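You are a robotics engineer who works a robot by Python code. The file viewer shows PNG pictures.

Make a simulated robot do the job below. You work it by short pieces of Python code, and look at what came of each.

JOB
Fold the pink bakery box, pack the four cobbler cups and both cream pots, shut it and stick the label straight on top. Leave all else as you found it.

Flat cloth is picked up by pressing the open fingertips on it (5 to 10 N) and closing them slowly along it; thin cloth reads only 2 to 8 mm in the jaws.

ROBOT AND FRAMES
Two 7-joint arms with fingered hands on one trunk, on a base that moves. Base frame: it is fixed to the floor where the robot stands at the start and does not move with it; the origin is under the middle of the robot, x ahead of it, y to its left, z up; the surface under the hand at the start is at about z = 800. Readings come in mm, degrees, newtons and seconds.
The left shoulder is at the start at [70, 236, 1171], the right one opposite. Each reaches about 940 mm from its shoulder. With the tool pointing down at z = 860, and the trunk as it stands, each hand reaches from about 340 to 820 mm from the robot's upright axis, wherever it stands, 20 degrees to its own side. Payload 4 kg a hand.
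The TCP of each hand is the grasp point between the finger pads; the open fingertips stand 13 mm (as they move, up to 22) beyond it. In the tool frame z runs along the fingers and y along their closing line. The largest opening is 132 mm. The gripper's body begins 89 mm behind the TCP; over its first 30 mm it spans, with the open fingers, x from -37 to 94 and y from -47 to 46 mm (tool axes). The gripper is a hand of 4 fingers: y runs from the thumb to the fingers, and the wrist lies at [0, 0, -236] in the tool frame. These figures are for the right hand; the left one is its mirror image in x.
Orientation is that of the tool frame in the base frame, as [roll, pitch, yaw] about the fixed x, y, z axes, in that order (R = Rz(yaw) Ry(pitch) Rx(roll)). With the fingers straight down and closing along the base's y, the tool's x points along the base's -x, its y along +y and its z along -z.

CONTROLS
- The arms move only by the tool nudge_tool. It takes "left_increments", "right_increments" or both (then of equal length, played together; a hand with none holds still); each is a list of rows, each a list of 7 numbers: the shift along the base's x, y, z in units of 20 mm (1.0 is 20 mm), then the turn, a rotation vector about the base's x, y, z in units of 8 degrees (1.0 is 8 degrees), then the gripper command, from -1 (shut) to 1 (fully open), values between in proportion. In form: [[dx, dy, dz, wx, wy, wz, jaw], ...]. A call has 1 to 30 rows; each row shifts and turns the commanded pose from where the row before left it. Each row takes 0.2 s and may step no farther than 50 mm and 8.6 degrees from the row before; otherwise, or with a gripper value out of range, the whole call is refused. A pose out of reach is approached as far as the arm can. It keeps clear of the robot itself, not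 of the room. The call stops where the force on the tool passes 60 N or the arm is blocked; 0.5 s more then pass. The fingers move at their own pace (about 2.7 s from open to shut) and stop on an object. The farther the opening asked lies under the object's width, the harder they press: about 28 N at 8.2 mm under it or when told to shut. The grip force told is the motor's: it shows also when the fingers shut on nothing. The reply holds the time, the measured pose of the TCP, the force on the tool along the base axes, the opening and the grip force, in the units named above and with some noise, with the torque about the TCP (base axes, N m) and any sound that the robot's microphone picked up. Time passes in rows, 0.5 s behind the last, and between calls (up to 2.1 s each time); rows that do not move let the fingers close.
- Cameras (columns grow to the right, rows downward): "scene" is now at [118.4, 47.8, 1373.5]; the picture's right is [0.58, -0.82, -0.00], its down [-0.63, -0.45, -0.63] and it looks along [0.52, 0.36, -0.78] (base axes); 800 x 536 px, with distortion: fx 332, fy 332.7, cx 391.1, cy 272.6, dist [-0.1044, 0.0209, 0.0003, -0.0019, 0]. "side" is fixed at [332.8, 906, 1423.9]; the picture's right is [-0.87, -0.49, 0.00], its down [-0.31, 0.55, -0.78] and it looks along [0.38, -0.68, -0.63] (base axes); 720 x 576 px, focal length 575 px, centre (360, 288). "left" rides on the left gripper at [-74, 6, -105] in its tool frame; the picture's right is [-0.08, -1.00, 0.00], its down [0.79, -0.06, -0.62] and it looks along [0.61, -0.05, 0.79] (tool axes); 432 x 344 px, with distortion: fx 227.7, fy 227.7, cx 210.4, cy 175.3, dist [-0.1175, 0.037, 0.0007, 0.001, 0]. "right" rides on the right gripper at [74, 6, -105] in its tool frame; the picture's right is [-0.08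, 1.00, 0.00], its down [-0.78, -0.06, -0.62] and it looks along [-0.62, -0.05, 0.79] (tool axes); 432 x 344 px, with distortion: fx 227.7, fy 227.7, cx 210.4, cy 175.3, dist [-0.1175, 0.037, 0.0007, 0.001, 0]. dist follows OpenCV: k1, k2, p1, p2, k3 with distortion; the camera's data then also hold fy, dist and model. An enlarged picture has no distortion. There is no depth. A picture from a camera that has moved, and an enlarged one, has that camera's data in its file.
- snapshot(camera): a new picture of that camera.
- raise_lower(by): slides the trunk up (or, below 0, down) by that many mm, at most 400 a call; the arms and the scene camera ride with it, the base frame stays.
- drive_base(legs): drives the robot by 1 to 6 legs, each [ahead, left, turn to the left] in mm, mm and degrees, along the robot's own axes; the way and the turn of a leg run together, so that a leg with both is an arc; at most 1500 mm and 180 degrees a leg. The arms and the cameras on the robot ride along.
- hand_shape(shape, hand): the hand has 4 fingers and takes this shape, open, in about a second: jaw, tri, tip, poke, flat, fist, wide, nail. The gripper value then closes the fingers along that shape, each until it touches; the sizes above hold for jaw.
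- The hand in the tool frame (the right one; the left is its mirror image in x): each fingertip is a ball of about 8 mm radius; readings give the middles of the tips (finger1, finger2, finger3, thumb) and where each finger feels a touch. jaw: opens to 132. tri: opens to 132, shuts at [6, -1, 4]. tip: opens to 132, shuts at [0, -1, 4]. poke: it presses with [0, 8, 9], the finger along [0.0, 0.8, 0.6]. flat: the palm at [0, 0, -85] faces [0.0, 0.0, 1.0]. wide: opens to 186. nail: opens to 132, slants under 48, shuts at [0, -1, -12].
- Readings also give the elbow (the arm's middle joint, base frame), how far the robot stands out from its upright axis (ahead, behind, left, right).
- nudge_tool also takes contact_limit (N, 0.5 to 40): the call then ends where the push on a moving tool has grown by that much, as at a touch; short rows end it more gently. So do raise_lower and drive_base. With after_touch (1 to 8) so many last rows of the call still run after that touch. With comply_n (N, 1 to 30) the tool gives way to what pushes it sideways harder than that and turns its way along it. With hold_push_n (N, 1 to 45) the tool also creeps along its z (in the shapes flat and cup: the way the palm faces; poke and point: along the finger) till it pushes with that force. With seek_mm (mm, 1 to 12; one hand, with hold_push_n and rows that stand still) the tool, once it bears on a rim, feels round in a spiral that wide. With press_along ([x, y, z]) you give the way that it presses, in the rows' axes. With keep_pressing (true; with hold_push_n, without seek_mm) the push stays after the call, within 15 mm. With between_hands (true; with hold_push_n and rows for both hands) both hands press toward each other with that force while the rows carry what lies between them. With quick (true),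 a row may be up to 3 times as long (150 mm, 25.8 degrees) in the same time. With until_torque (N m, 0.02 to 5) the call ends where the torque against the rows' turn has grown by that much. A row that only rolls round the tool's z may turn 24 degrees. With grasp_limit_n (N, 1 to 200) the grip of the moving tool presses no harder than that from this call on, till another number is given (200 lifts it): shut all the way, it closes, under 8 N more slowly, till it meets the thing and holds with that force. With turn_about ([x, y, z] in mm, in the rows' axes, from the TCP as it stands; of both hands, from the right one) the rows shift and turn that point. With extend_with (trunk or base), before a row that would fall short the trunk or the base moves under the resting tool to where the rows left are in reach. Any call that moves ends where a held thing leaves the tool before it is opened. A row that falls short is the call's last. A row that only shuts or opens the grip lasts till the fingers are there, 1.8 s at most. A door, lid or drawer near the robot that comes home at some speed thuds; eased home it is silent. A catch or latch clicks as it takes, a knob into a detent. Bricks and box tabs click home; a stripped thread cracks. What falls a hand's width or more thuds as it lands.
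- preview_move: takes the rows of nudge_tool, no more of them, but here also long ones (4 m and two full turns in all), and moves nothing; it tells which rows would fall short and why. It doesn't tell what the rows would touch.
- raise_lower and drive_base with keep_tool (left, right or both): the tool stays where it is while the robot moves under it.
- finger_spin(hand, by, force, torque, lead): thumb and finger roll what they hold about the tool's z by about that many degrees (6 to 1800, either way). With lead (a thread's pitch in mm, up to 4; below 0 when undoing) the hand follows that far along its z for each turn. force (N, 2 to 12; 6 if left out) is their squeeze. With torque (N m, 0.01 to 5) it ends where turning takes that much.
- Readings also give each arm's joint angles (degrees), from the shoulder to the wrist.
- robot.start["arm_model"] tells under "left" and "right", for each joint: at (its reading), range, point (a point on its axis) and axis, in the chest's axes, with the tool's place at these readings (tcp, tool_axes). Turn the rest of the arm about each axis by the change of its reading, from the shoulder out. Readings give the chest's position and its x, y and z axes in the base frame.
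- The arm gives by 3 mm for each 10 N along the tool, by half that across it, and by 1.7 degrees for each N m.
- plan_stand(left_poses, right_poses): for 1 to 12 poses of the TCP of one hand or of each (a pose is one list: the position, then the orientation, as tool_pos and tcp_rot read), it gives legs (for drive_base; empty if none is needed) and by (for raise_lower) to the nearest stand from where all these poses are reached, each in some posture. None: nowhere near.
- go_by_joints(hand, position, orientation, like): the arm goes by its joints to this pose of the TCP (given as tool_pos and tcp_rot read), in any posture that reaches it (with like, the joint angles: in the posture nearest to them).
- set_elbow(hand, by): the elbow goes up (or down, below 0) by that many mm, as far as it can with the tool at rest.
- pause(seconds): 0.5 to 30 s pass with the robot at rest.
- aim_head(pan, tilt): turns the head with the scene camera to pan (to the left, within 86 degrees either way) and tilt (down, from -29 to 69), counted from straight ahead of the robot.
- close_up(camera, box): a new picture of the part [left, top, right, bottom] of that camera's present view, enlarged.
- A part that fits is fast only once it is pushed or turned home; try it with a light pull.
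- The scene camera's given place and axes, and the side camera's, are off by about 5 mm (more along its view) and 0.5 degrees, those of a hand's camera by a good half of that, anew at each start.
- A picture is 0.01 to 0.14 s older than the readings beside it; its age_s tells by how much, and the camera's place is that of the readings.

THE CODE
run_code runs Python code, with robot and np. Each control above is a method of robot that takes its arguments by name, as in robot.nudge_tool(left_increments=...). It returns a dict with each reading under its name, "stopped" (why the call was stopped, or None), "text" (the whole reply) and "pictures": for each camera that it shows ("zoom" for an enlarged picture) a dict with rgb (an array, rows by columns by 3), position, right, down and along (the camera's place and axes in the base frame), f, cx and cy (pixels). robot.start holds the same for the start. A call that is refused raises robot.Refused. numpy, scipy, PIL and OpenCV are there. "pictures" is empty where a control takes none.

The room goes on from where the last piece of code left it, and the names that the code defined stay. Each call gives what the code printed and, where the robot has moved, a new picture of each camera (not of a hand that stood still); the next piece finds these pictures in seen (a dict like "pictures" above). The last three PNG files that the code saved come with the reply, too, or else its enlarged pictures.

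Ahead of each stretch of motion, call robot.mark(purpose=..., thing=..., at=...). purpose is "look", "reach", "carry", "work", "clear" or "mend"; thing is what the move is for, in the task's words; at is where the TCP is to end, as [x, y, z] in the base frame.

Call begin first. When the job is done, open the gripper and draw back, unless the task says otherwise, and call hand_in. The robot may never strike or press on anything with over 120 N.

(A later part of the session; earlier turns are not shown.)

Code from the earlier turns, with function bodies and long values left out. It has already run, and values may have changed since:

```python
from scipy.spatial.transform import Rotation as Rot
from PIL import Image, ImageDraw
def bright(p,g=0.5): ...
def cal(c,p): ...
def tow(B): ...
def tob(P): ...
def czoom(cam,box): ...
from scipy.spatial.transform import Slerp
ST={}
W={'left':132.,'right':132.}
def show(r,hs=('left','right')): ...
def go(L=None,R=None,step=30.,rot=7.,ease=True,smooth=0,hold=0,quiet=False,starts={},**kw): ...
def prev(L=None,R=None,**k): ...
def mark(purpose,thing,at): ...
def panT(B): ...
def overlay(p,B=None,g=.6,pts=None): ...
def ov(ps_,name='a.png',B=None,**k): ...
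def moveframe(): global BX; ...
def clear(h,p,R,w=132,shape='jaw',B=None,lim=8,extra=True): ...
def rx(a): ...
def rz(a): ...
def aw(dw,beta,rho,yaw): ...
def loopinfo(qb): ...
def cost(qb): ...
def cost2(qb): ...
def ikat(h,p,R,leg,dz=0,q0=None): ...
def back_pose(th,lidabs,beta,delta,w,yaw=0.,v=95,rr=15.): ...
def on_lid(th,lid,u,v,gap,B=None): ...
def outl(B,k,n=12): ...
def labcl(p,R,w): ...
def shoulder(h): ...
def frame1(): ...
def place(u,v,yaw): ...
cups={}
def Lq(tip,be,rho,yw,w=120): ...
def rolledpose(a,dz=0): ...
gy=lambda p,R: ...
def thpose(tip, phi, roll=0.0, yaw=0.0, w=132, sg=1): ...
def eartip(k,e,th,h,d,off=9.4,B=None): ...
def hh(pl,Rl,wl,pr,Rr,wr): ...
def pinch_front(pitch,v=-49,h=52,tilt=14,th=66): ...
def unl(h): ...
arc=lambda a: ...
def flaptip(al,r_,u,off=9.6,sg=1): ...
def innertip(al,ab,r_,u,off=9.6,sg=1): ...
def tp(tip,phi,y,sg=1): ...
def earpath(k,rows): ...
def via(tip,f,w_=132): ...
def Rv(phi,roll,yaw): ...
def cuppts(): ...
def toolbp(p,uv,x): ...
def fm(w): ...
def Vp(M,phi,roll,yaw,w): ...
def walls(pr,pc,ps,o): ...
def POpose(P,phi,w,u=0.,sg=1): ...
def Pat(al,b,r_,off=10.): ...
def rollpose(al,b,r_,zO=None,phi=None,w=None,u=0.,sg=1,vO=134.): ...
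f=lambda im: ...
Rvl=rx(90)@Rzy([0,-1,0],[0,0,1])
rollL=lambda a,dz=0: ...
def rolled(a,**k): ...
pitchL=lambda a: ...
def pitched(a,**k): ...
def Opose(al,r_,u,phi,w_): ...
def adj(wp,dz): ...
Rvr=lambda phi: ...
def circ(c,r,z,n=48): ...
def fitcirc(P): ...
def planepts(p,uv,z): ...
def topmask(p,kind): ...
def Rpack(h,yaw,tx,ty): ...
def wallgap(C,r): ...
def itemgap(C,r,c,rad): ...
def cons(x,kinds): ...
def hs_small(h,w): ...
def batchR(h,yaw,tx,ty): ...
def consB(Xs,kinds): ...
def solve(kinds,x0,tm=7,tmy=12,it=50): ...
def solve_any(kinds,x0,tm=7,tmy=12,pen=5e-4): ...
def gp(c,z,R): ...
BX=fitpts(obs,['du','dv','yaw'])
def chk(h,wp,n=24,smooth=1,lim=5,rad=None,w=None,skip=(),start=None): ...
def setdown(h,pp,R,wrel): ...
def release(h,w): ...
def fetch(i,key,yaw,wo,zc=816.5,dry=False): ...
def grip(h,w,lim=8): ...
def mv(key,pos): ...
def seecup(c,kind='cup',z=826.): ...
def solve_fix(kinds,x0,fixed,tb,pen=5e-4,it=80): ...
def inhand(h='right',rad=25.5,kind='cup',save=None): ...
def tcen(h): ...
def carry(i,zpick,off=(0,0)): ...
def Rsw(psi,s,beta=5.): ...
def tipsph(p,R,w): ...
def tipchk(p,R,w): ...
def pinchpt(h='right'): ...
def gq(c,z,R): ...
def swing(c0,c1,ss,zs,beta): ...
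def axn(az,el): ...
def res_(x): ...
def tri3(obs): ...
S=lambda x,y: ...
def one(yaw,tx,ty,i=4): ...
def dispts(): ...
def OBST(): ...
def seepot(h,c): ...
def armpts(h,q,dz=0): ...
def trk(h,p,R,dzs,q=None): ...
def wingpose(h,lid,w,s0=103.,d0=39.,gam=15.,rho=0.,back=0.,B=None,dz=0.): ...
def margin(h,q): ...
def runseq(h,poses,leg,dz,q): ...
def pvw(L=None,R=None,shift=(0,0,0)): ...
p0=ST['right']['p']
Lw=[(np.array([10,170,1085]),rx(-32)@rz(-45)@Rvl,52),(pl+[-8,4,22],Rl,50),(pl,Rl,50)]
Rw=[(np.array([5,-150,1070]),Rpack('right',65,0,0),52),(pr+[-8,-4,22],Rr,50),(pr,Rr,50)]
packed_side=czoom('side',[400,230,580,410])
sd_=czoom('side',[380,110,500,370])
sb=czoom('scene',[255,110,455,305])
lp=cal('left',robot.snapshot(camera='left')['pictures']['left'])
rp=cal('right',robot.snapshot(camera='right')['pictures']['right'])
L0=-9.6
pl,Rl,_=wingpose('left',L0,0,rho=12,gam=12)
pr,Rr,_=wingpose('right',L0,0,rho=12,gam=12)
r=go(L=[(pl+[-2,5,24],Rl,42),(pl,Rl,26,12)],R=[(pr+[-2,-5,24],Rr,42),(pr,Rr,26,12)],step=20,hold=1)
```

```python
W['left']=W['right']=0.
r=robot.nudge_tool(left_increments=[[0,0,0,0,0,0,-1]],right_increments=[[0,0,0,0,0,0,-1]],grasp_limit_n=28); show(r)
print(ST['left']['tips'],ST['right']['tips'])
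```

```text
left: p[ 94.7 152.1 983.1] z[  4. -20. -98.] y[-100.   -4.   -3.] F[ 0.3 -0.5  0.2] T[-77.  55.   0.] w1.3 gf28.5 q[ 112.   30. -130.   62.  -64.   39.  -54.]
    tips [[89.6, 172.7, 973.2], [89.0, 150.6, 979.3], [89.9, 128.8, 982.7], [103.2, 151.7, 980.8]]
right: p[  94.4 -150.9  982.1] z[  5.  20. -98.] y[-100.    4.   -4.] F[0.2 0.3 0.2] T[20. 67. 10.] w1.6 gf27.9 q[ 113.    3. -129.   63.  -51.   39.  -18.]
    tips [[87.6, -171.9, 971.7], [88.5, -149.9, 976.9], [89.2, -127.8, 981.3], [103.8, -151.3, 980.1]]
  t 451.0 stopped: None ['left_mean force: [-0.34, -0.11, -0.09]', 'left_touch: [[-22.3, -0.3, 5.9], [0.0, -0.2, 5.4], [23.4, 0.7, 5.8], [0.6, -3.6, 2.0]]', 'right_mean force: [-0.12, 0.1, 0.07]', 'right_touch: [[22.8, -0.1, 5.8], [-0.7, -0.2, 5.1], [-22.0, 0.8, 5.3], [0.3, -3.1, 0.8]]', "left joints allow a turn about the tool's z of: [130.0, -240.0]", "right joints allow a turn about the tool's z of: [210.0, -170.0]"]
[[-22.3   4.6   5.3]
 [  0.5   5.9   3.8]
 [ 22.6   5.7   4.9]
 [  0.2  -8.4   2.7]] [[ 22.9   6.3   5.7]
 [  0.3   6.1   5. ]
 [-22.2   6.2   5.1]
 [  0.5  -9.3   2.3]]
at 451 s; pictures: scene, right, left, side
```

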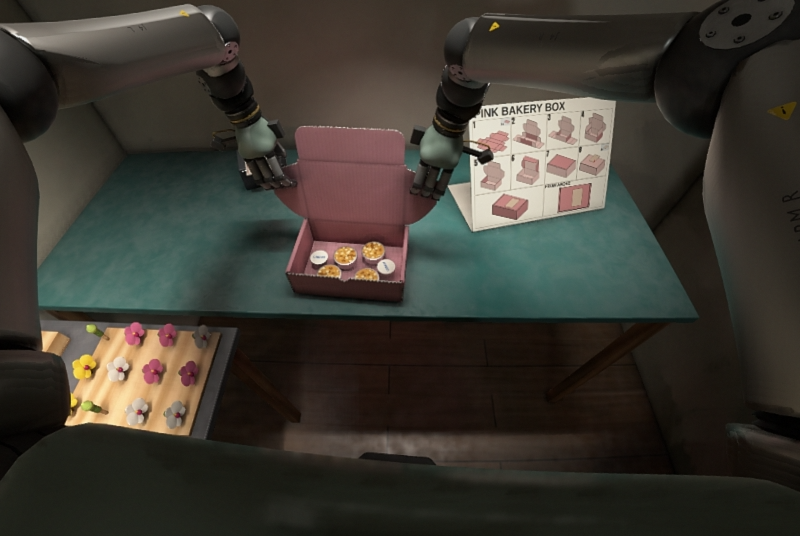

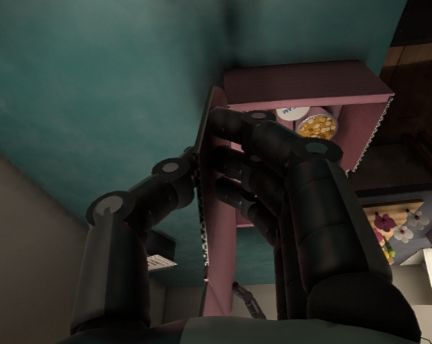

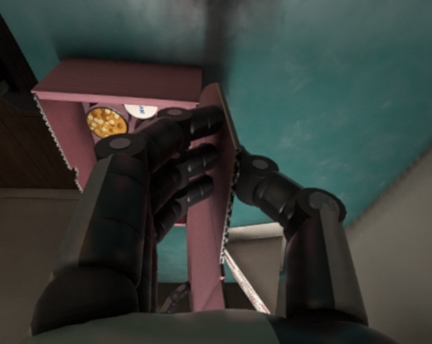

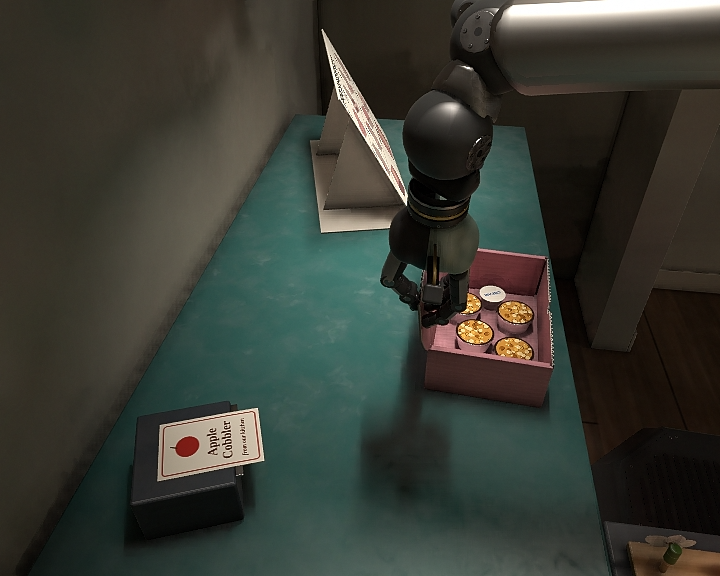

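```python
sd_=czoom('side',[400,230,580,410]); sb=czoom('scene',[270,200,430,310])
Image.fromarray(np.hstack([bright(sd_,.7),np.pad(bright(sb,.6),((0,38),(0,0),(0,0)))])).save('a.png'); ov([sd_,sb],'b.png')
```

```text
at 451 s; pictures: a.png, b.png
```

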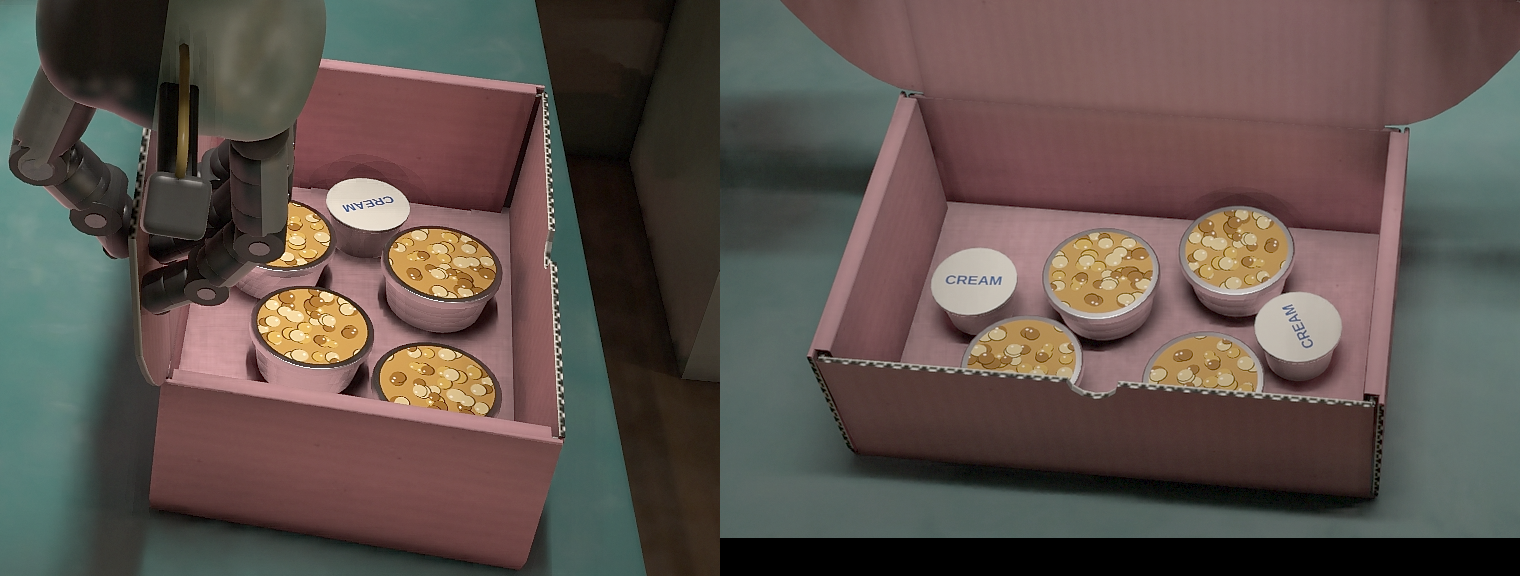

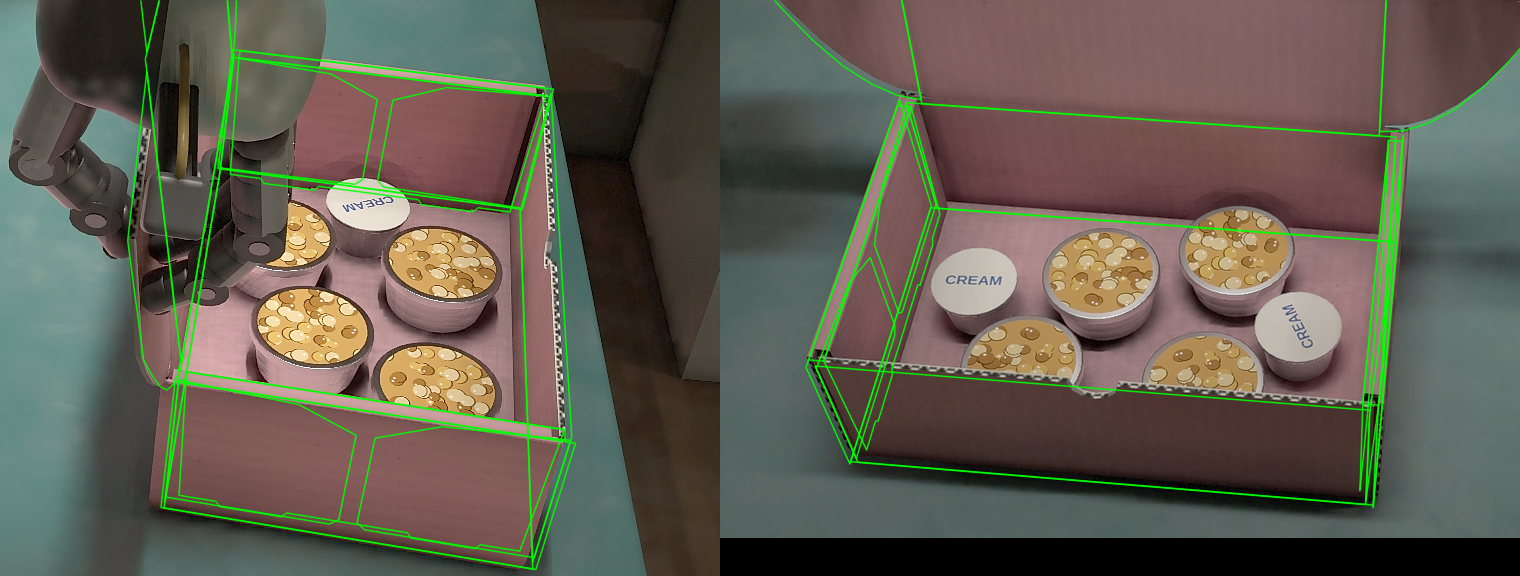

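```python
cupsb={k:tob(v) for k,v in cups.items()}
def shiftbox(du,dv,yaw):
    global cups
    cb={k:tob(v) for k,v in cups.items()}; BX.update(du=du,dv=dv,yaw=yaw); moveframe()
    for k in cups: cups[k]=tow(cb[k])
shiftbox(4.3,0.,-0.2); BX['lid']=-7.5
def grippt(h,lid,w):
    sg=1 if h=='left' else -1; Rw,t=panT(dict(BX,lid=lid,wL=w,wR=w))['wL' if sg>0 else 'wR']; P=ST[h]['p']+ST[h]['R']@[0,-1.7,4.5]; L=Rw.T@(P-t); return np.array([L[0]-157,abs(L[1])-111.6,L[2]])
G={h:grippt(h,-7.5,0) for h in ('left','right')}; print(G)
def wp2(h,lid,w,rho,dz=0,back=0,gam=12):
    p,R,Bm=wingpose(h,lid,w,s0=G[h][0],d0=G[h][1],gam=gam,rho=rho,dz=dz,back=back); return p+R@[0,1.7,0],R
seq=[(-7,10,10,-.5),(-6,22,8,-1),(-5,35,6,-1),(-4,50,4,-1),(-3,65,2,-1),(-1.5,80,0,-1),(0,95,-2,-1)]
Lw=[(*wp2('left',*s),0) for s in seq]; Rw=[(*wp2('right',*s),0) for s in seq]
prev(L=Lw,R=Rw,rot=6)
mark('work','both wings of the lid',Rw[-1][0])
r=go(L=Lw,R=Rw,rot=6,hold=1); print(Lw[-1][0],Rw[-1][0]); print(ST['left']['tips'],ST['right']['tips'])
BX.update(lid=0,wL=95,wR=95)
sd_=czoom('side',[390,150,590,410]); sb=czoom('scene',[255,110,455,310]); ov([sd_,sb],'b.png')
```

```text
{'left': array([101. ,  40. ,   0.4]), 'right': array([100.1,  38.1,  -0.5])}
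every row is in reach
left fingertips at the last pose, as now bent (base frame): [[470.0, 347.0, 973.0], [491.0, 354.0, 979.0], [512.0, 363.0, 982.0], [485.0, 368.0, 979.0]]
right fingertips at the last pose, as now bent (base frame): [[528.0, 157.0, 973.0], [550.0, 161.0, 978.0], [572.0, 166.0, 983.0], [553.0, 146.0, 981.0]]
left: p[ 37.8 107.8 983.2] z[ 21.  -1. -98.] y[   9. -100.    3.] F[1.6 3.2 0.9] T[-18. -26.  60.] w0.8 gf28.4 q[ 113.   39. -115.   92.  -71.    8.   58.]
    tips [[17.6, 101.0, 973.6], [39.6, 101.9, 979.8], [62.1, 105.1, 982.9], [36.9, 116.4, 980.7]]
right: p[  39.8 -107.9  983.8] z[ 21.   2. -98.] y[  8. 100.   4.] F[ 0.5 -1.4  2. ] T[-21. -35.  90.] w1.4 gf28.0 q[ 109.    1. -110.   74.  -71.   12.   80.]
    tips [[19.1, -99.8, 974.0], [40.5, -103.6, 980.1], [63.0, -103.4, 983.7], [39.6, -116.6, 980.7]]
  t 454.9 stopped: None ['left_touch: [[-23.2, 0.2, 4.6], [0.1, -0.1, 3.8], [23.4, -1.4, 4.8], [0.0, -3.6, 3.3]]', 'right_touch: [[23.1, -0.5, 4.3], [-0.1, 0.8, 3.5], [-22.3, 0.2, 4.7], [0.5, -3.4, 2.6]]', "left joints allow a turn about the tool's z of: [240.0, -120.0]", "right joints allow a turn about the tool's z of: [100.0, -270.0]"]
[ 38.3 106.5 983. ] [  40.2 -106.7  982.1]
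[[-22.3   4.6   5.3]
 [  0.5   5.9   3.8]
 [ 23.3   4.9   5.4]
 [ -0.5  -8.7   2.2]] [[ 22.9   6.1   5.3]
 [  0.4   4.2   3.9]
 [-22.2   6.2   5.1]
 [  0.1  -8.8   2.8]]
at 455 s; pictures: scene, right, left, side, b.png
```

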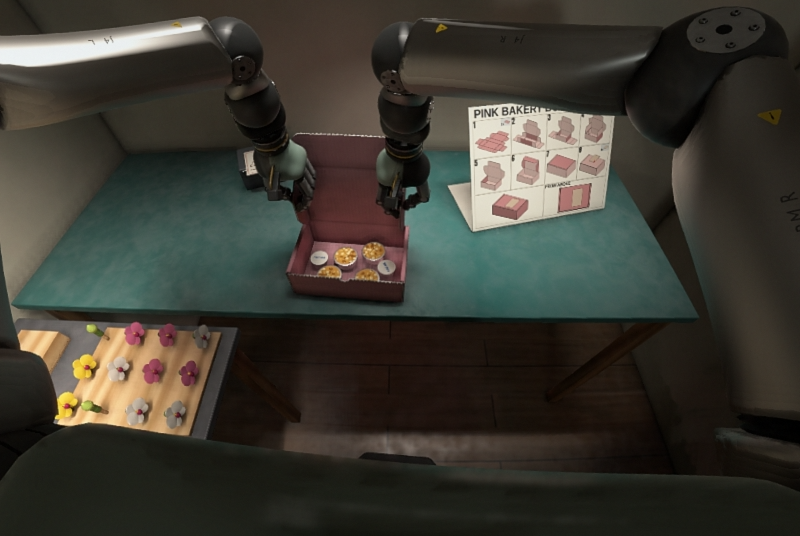

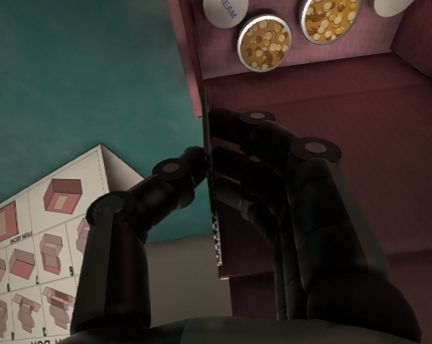

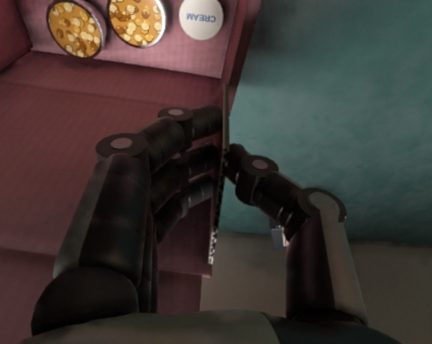

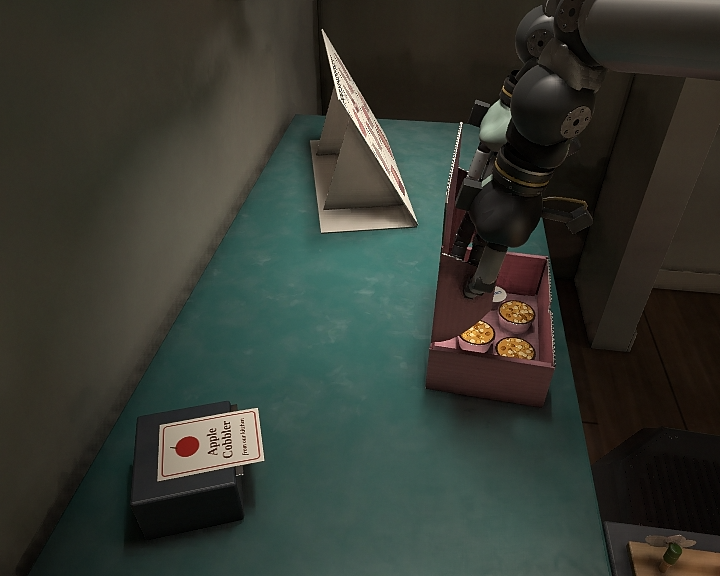

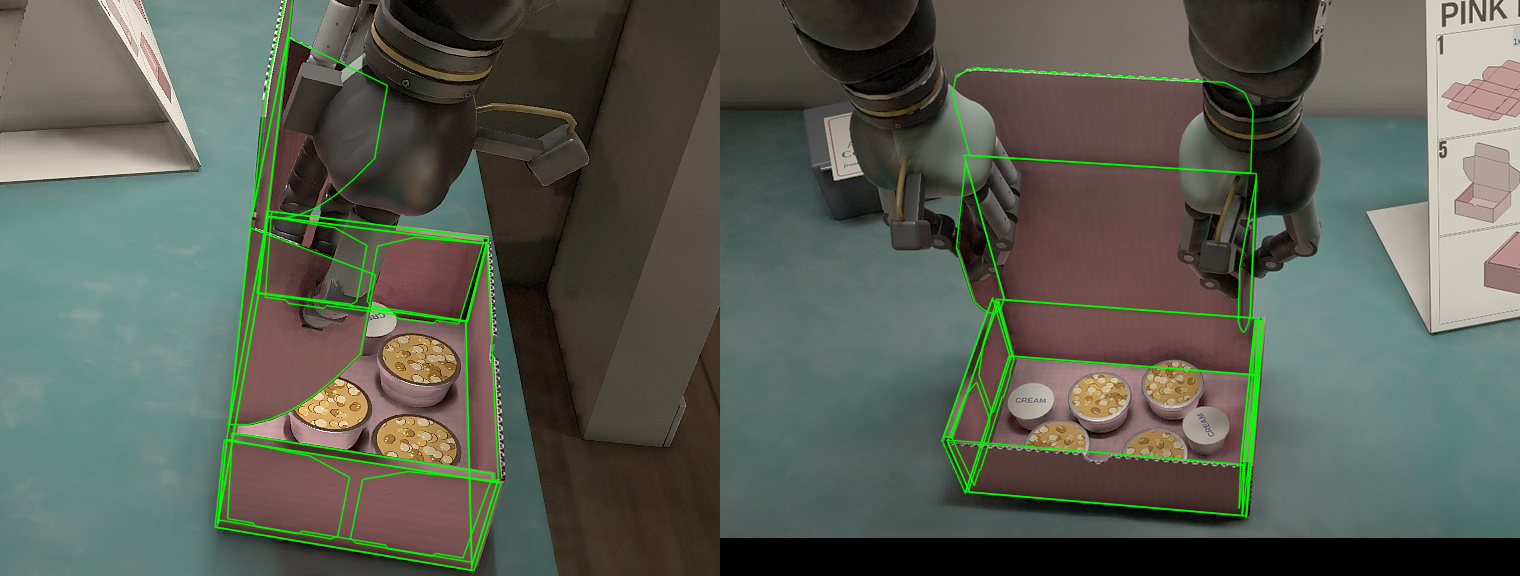

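```python
stt={'left':Lw[-1][:2],'right':Rw[-1][:2]}
seq=[(6,95,-4,-1.5),(12,95,-6,-1.5),(19,94.5,-8,-1.5),(27,94,-10,-1.5)]
Lw=[(*wp2('left',*s),0) for s in seq]; Rw=[(*wp2('right',*s),0) for s in seq]
prev(L=Lw,R=Rw,rot=4.5,starts=stt)
r=go(L=Lw,R=Rw,rot=4.5,hold=1,starts=stt); print(Lw[-1][0],Rw[-1][0])
BX.update(lid=27,wL=93,wR=93)
sd_=czoom('side',[390,150,590,410]); sb=czoom('scene',[255,110,455,310]); ov([sd_,sb],'b.png')
```

```text
every row is in reach
left fingertips at the last pose, as now bent (base frame): [[433.0, 337.0, 934.0], [450.0, 343.0, 950.0], [467.0, 351.0, 963.0], [445.0, 357.0, 949.0]]
right fingertips at the last pose, as now bent (base frame): [[493.0, 144.0, 936.0], [510.0, 147.0, 951.0], [527.0, 152.0, 965.0], [513.0, 134.0, 951.0]]
left: p[ -6.  107.7 952.6] z[ 63. -15. -76.] y[ -4. -99.  17.] F[-0.5  3.3  2.4] T[10. -3. 40.] w1.3 gf28.0 q[ 107.   64. -118.  125.  -44.  -28.   51.]
    tips [[-20.1, 100.6, 935.3], [-3.4, 101.4, 951.0], [15.3, 103.9, 963.9], [-4.7, 115.9, 949.2]]
right: p[  -5.3 -108.9  953.2] z[ 63.  16. -76.] y[-5. 98. 17.] F[ 0.6 -2.3 -0.9] T[-13.  25.   0.] w1.8 gf27.5 q[ 108.   10. -114.  111.  -61.  -32.  100.]
    tips [[-20.8, -99.9, 935.4], [-2.4, -102.3, 950.2], [14.7, -103.4, 964.4], [-3.2, -117.1, 949.6]]
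  t 456.9 stopped: None ['left_touch: [[-23.3, 0.0, 3.7], [0.1, 0.1, 2.6], [22.9, -0.9, 4.4], [0.2, -2.8, 3.0]]', 'right_touch: [[23.7, 0.0, 4.2], [0.0, -0.6, 3.3], [-21.9, -0.3, 3.3], [0.9, -3.2, 3.2]]', "left joints allow a turn about the tool's z of: [220.0, -120.0]", "right joints allow a turn about the tool's z of: [80.0, -290.0]"]
[ -5.3 107.8 952.6] [  -3.2 -108.   952.7]
at 457 s; pictures: scene, right, left, side, b.png
```

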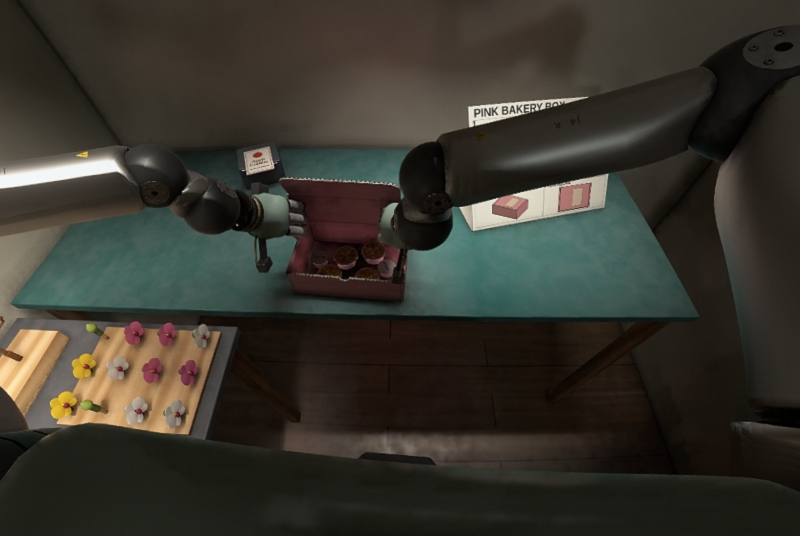

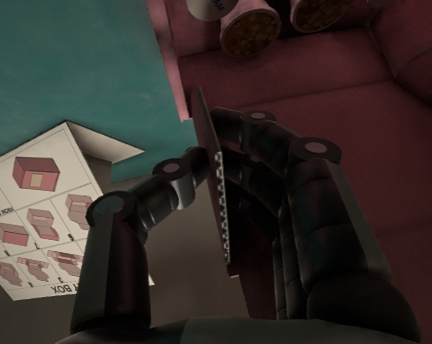

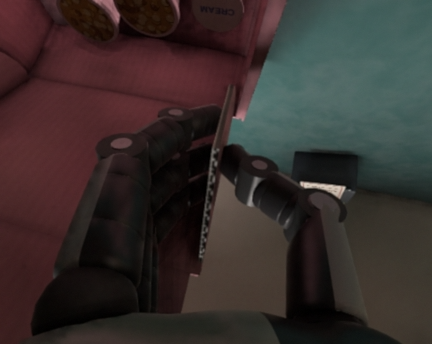

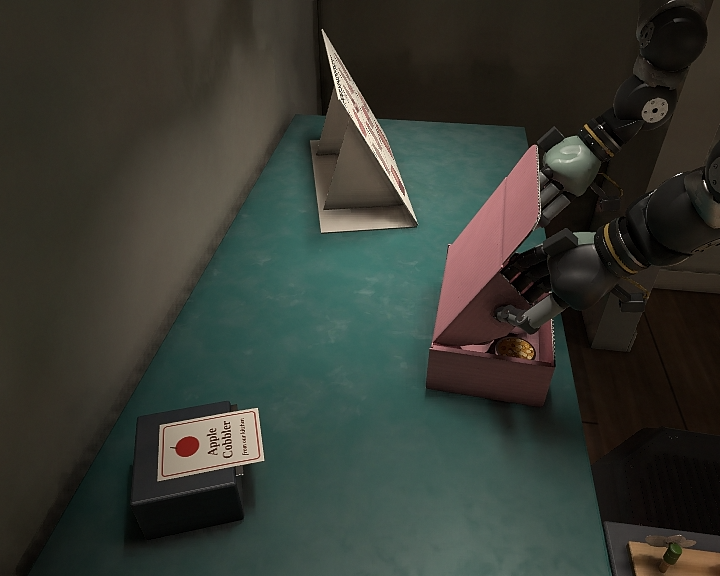

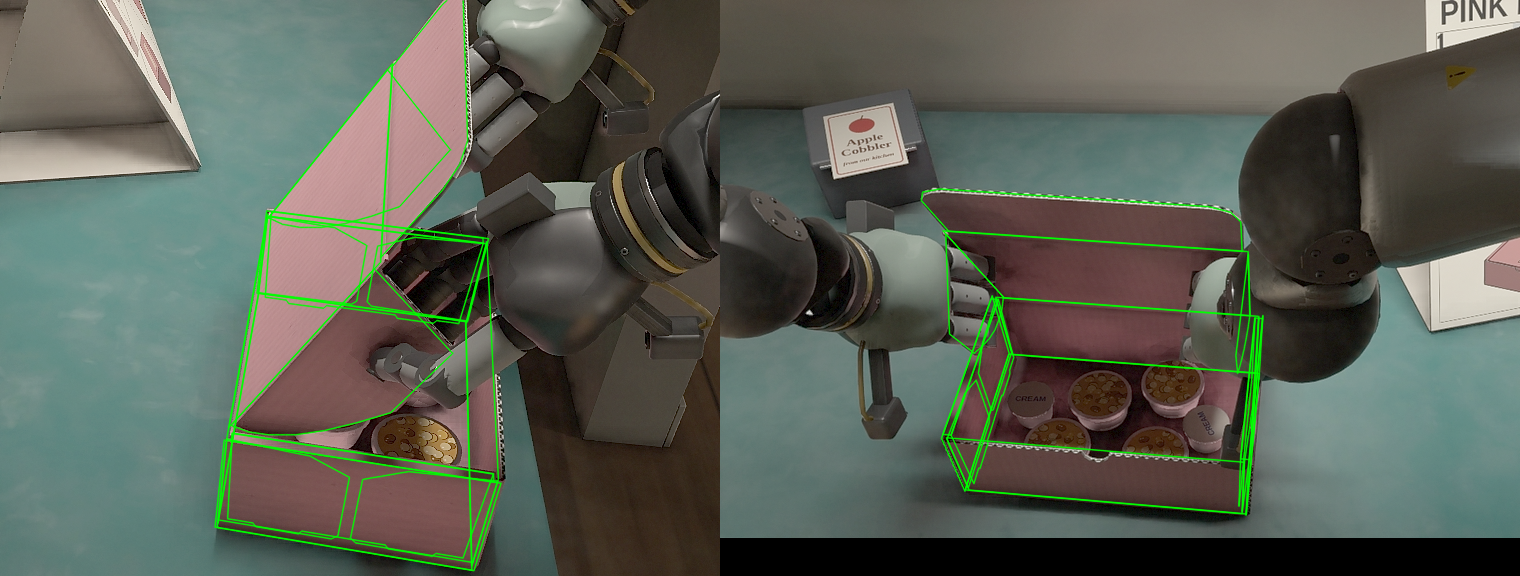

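```python
stt={'left':Lw[-1][:2],'right':Rw[-1][:2]}
seq=[(35,93.5,-13,-1.5),(43,93,-16,-1.5),(50,92.5,-18,-1.5)]
Lw=[(*wp2('left',*s),0) for s in seq]; Rw=[(*wp2('right',*s),0) for s in seq]
for h,wp in (('left',Lw),('right',Rw)): print([c for c in clear(h,*wp[-1][:2],3,B=dict(BX,lid=50,wL=92,wR=92),lim=9) if not c.startswith('w')])
prev(L=Lw,R=Rw,rot=4.5,starts=stt)
r=go(L=Lw,R=Rw,rot=4.5,hold=1,starts=stt); print(Lw[-1][0],Rw[-1][0])
BX.update(lid=50,wL=92,wR=92)
sd_=czoom('side',[400,150,600,410]); sb=czoom('scene',[255,110,455,310]); ov([sd_,sb],'b.png')
```

```text
[]
['lid:f-23d 8i']
every row is in reach
left fingertips at the last pose, as now bent (base frame): [[418.0, 334.0, 891.0], [427.0, 338.0, 912.0], [438.0, 343.0, 932.0], [424.0, 352.0, 910.0]]
right fingertips at the last pose, as now bent (base frame): [[477.0, 139.0, 894.0], [488.0, 141.0, 914.0], [498.0, 143.0, 935.0], [493.0, 127.0, 913.0]]
left: p[-29.6 110.4 914.8] z[ 85. -29. -44.] y[-24. -95.  18.] F[-0.2  0.3  3.3] T[47. 17. 60.] w1.2 gf28.0 q[  80.   77. -124.  127.   20.  -30.   -6.]
    tips [[-36.7, 103.4, 893.7], [-27.5, 103.7, 914.6], [-16.5, 104.3, 934.0], [-26.6, 117.5, 912.1]]
right: p[ -28.8 -110.9  915.1] z[ 85.  30. -43.] y[-24.  95.  18.] F[-1.3 -0.6 -0.3] T[-64.  30.  10.] w1.8 gf28.2 q[ 102.    6. -133.  119.  -40.  -72.   93.]
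    tips [[-37.2, -101.9, 893.1], [-25.8, -103.8, 913.8], [-15.6, -104.5, 933.6], [-25.4, -118.2, 913.3]]
  t 459.0 stopped: None ['left_touch: [[-23.1, -0.5, 2.6], [-0.2, 1.0, 2.1], [22.9, 0.1, 3.8], [-0.4, -2.7, 4.0]]', 'right_touch: [[23.6, 0.4, 3.3], [0.3, 1.2, 2.7], [-23.4, 1.4, 2.3], [0.3, -2.4, 3.1]]', "left joints allow a turn about the tool's z of: [170.0, -180.0]", "right joints allow a turn about the tool's z of: [270.0, -300.0]"]
[-28.3 109.6 913.6] [ -26.4 -109.7  914.5]
at 459 s; pictures: scene, right, left, side, b.png
```

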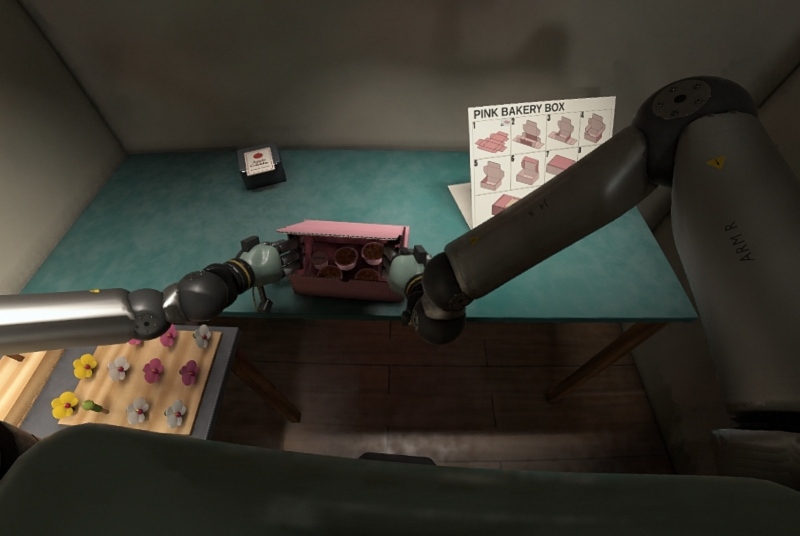

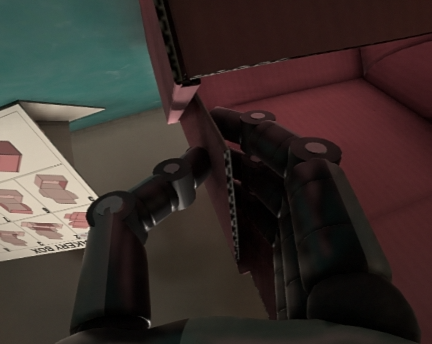

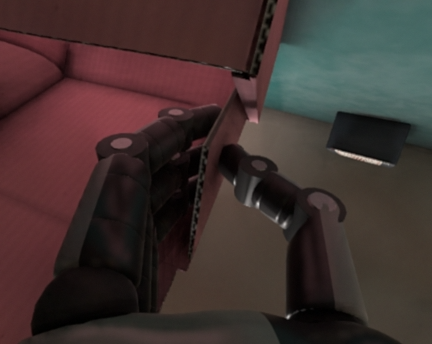

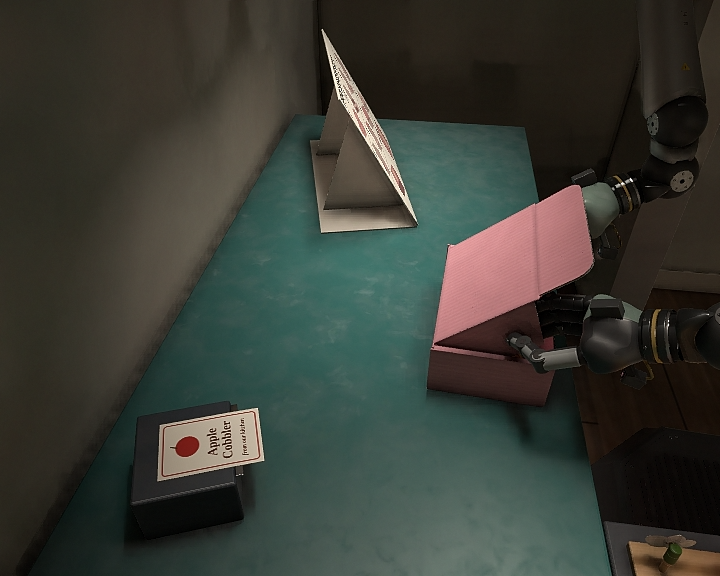

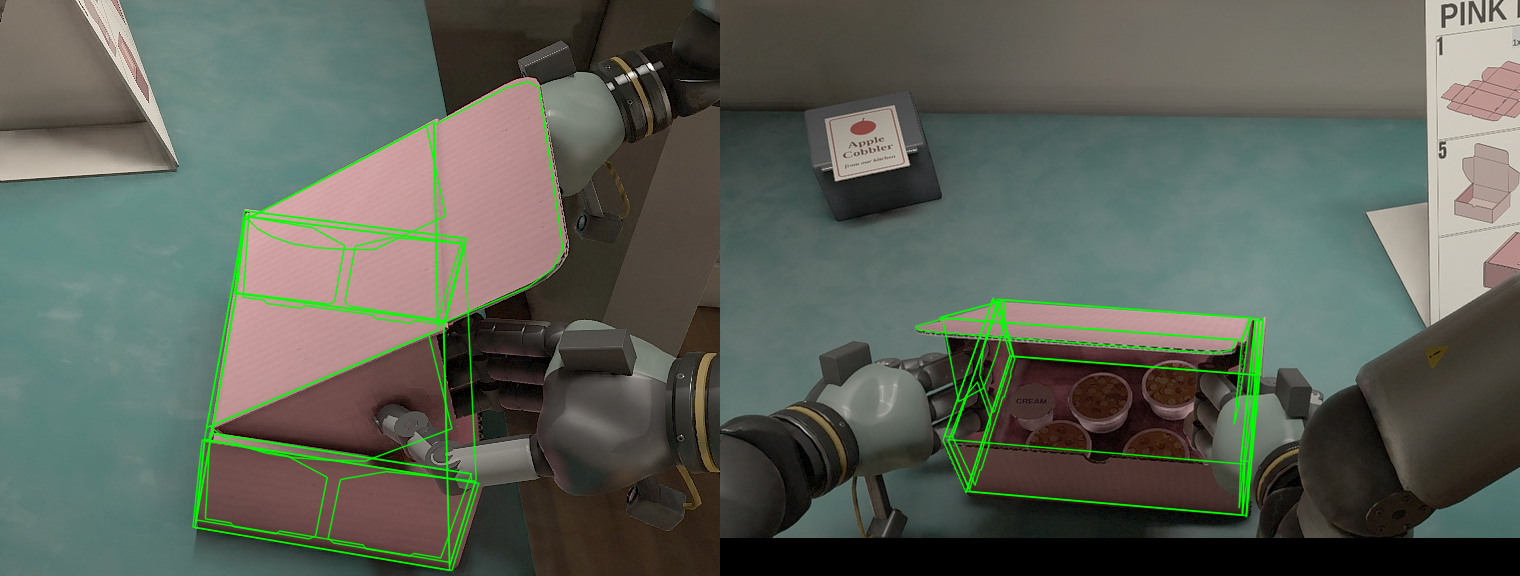

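```python
BX.update(lid=49.3,wL=90,wR=89)
def tuckpose(t,lid=None,l0=39.,ins=16.,rho=0.,back=0.,B=None):
    Bm=dict(B or BX,tuck=t); 
    if lid is not None: Bm['lid']=lid
    Rt,tt=panT(Bm)['tuck']; z=np.array([0,1.,0]); y=np.array([0,0,-1.]); R=Rt@np.c_[np.cross(y,z),y,z]@rx(rho)
    P=Rt@np.array([311+l0,-107.3+ins,0])+tt
    return P-R@np.array([0,-1.7,4.5+back]),R,Bm
for t,rho in ((0,0),(30,4),(60,10),(75,12),(82,12)):
    p,R,Bm=tuckpose(t,rho=rho); print(t,p.round(0),(R[:,1]*100).round(0),(R[:,2]*100).round(0),[c for c in clear('right',p,R,2,B=Bm,lim=9) if not c.startswith('tuck')])
pr,Rr=unl('right'); pt,Rt_,_=tuckpose(0,back=50)
Rm=Slerp([0,1],Rot.from_matrix([Rr,Rt_]))([.25,.7]).as_matrix()
Rw=[(pr-Rr[:,2]*3,Rr,22,6),(pr-Rr[:,2]*64,Rr,30,22),(np.array([-105,-185,960]),Rm[0],38),(np.array([-85,-185,1000]),Rm[1],44),(pt,Rt_,46)]
chk('right',Rw,lim=10,n=24); prev(R=Rw,smooth=1)
```

```text
0 [ -66.  -96. 1006.] [65.  0. 76.] [  0. 100.   0.] []
30 [-76. -96. 988.] [19.  7. 98.] [ -1. 100.  -7.] []
60 [-75. -95. 968.] [-33.  17.  93.] [  6.  98. -16.] []
75 [-71. -95. 959.] [-55.  21.  81.] [ 12.  98. -17.] ['wR:tht 3o']
82 [-69. -95. 955.] [-65.  21.  73.] [ 14.  98. -16.] ['wR:tht -1o']
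(0, [-29.0, -111.0, 915.0], ['lid:f-23d 10i', 'wR:thd -4o'])
(1, [-29.0, -111.0, 915.0], ['wR:thd -1o'])
(2, [-31.0, -112.0, 916.0], ['wR:thd 4o'])
(3, [-38.0, -114.0, 920.0], ['wR:f-23d 7i'])
(4, [-52.0, -119.0, 927.0], ['wR:f-23d 4i'])
(5, [-69.0, -126.0, 936.0], ['wR:f-23d 10i'])
every row is in reach
right fingertips at the last pose, as now bent (base frame): [[447.0, 90.0, 1025.0], [464.0, 95.0, 1011.0], [481.0, 100.0, 996.0], [456.0, 90.0, 1000.0]]
at 459 s; pictures: scene, side
```

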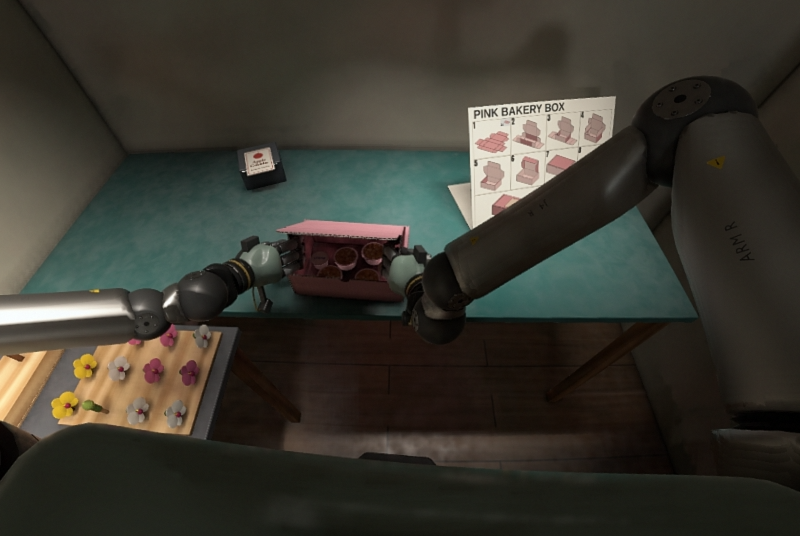

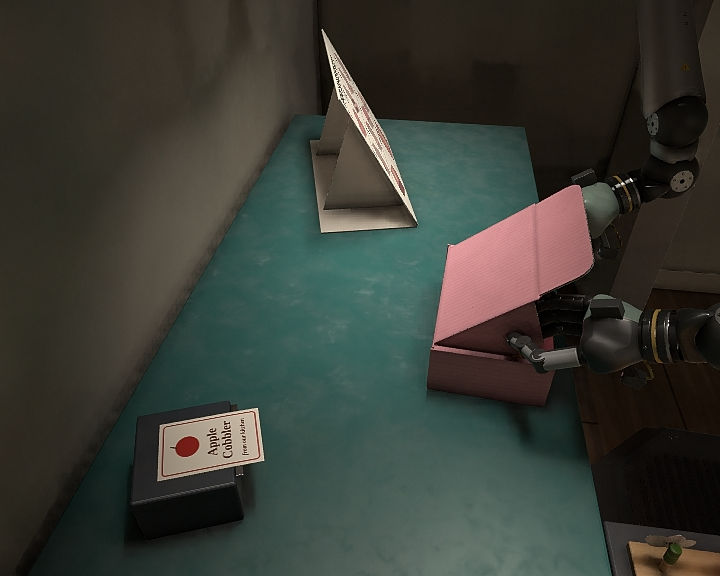

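```python
mark('reach','tuck flap of the lid',tuckpose(0)[0])
r=release('right',28)
pr,Rr=ST['right']['p'],ST['right']['R']
Rw=[(pr-Rr[:,2]*64+[0,8,0],Rr,32,22),(np.array([-108,-185,960]),Rm[0],38),(np.array([-85,-185,1000]),Rm[1],44),(pt,Rt_,46)]
r=go(R=Rw,smooth=1,hold=1); show(r,['left']); print(pt)
rp=cal('right',robot.snapshot(camera='right')['pictures']['right']); sd_=czoom('side',[400,150,600,410]); ov([sd_],'a.png'); Image.fromarray(f(overlay(rp))).save('b.png')
```

```text
right: p[ -64.5 -146.1 1006.5] z[ -0. 100.   0.] y[65.  0. 76.] F[ 0.5 -0.8  0.2] T[39. 61. 10.] w44.1 gf0.0 q[  76.   51. -110.  101.   17.   40.  111.]
    tips [[-61.6, -140.6, 1044.9], [-45.4, -141.4, 1029.0], [-27.6, -140.1, 1014.6], [-85.1, -142.1, 981.5]]
  t 466.2 stopped: None ['left_touch: [[-23.5, 0.1, 2.8], [-0.3, 0.5, 3.1], [22.7, 1.5, 3.5], [0.5, -2.7, 3.4]]', "right joints allow a turn about the tool's z of: [70.0, -300.0]"]
left: p[-28.7 110.  915. ] z[ 85. -29. -44.] y[-24. -96.  18.] F[-1.1  1.1  2.1] T[95.  3. 70.] w1.2 gf28.1 q[  80.   77. -124.  128.   19.  -30.   -5.]
    tips [[-35.8, 103.1, 893.9], [-26.6, 103.3, 914.8], [-15.6, 103.9, 934.2], [-24.5, 118.3, 912.6]]
  t 466.2 stopped: None ['left_touch: [[-23.5, 0.1, 2.8], [-0.3, 0.5, 3.1], [22.7, 1.5, 3.5], [0.5, -2.7, 3.4]]', "right joints allow a turn about the tool's z of: [70.0, -300.0]"]
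[ -66.2 -145.8 1005.7]
at 466 s; pictures: scene, right, side, a.png, b.png
```

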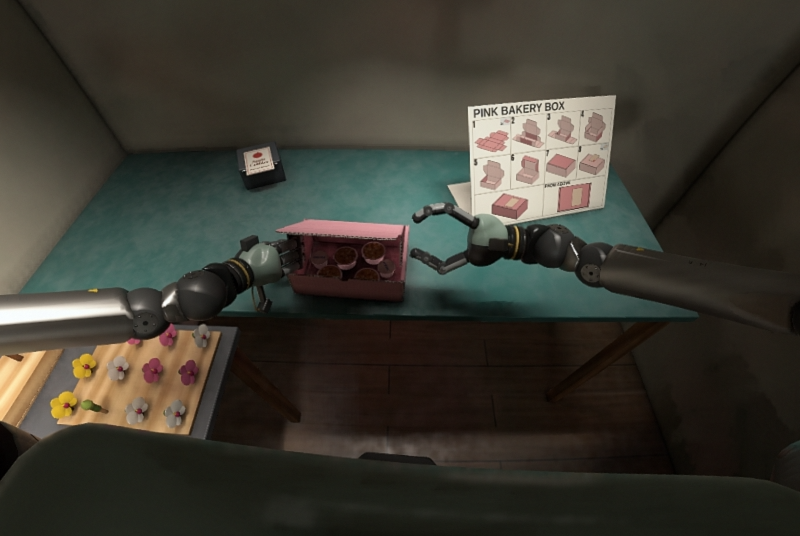

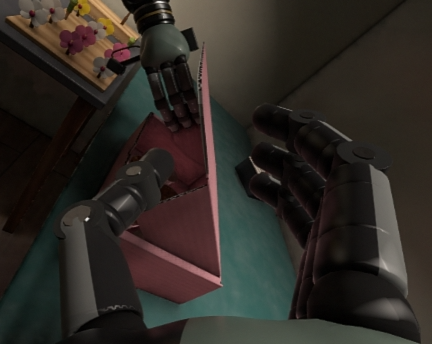

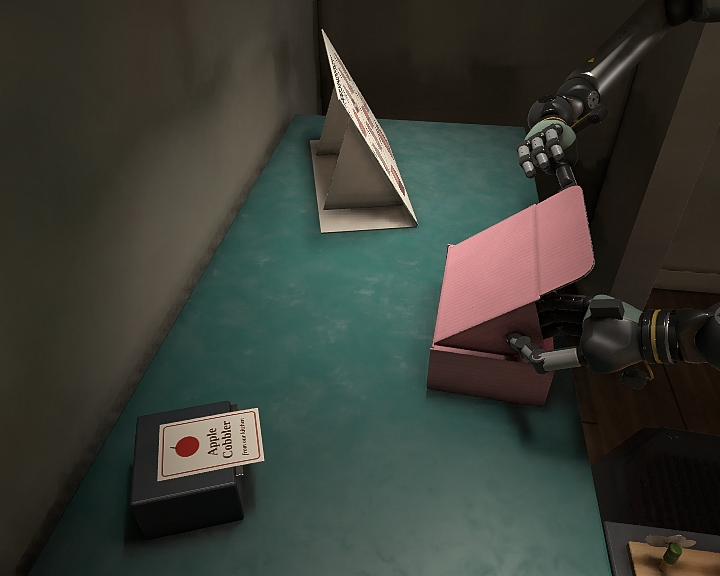

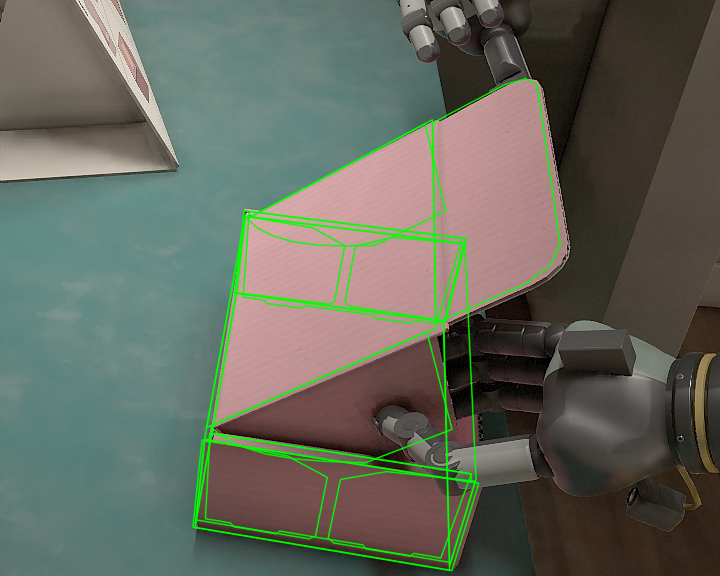

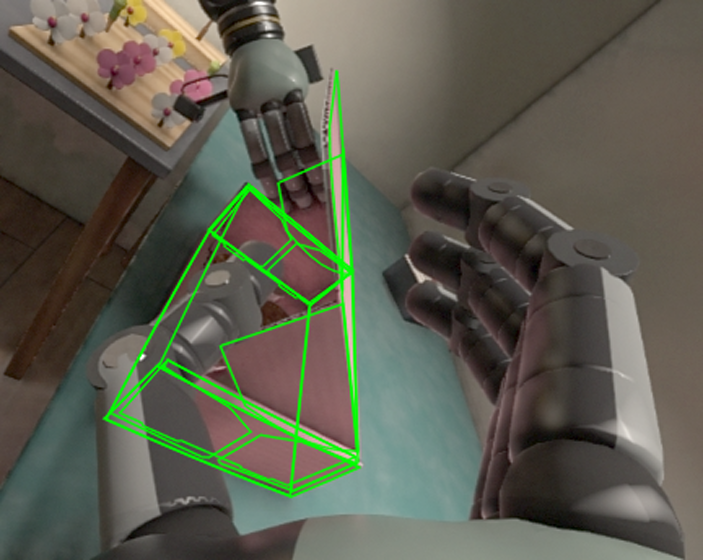

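```python
shiftbox(-1.,0,0); BX.update(lid=50,tuck=2)
pt,Rt_,_=tuckpose(2); print(pt)
r=go(R=[(pt+[0,-14,0],Rt_,34),(pt,Rt_,22,10)],step=20,quiet=True)
print(ST['right']['p'])
r=grip('right',0,28); print(ST['right']['tips'])
```

```text
[ -68.7  -95.8 1002.9]
[ -69.2  -93.8 1002.8]
right: p[ -69.4  -93.3 1002.7] z[  0. 100.  -1.] y[62.  0. 78.] F[0.3 0.9 0.7] T[  44.    8. -110.] w1.5 gf27.6 q[  76.   45. -110.  101.   17.   33.  109.]
    tips [[-83.4, -89.1, 1021.1], [-66.6, -89.5, 1007.7], [-48.1, -88.1, 992.6], [-75.0, -91.4, 995.9]]
  t 469.3 stopped: None ['left_mean force: [-0.69, 0.61, 2.05]', 'left_touch: [[-23.2, -1.5, 3.6], [-0.5, 0.4, 2.6], [22.4, 0.2, 3.0], [0.5, -3.7, 4.4]]', 'right_mean force: [-0.24, 0.2, 0.12]', 'right_touch: [[22.8, 1.4, 4.1], [0.3, -0.5, 3.3], [-22.4, 0.1, 4.7], [0.2, -2.2, 1.3]]', "right joints allow a turn about the tool's z of: [70.0, -290.0]"]
[[ 22.4   5.8   4.1]
 [  0.9   5.7   3.7]
 [-23.    5.3   5.2]
 [  0.2  -8.8   1.9]]
at 469 s; pictures: scene, right, side
```

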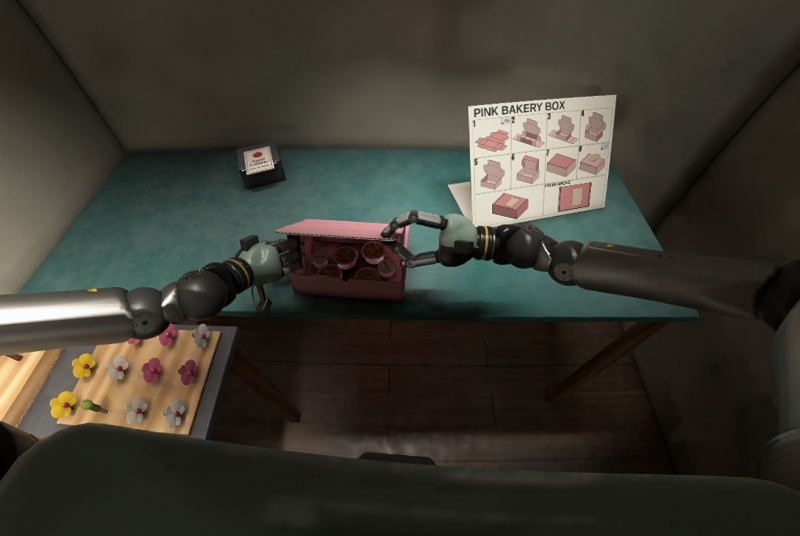

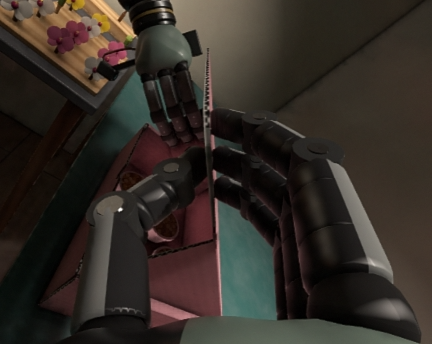

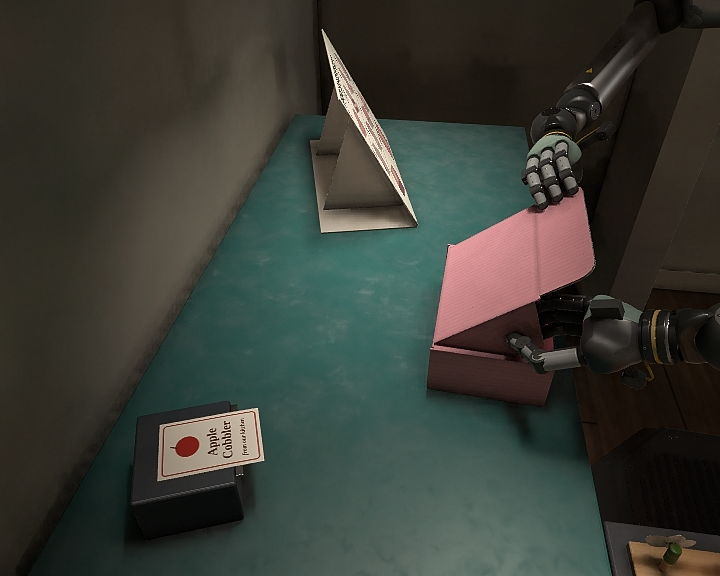

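```python
a=czoom('side',[400,150,600,410]); b=czoom('scene',[255,110,455,310]); s=robot.snapshot(camera='scene')
ov([a,b],'o.png')
```

```text
at 469 s; pictures: o.png
```

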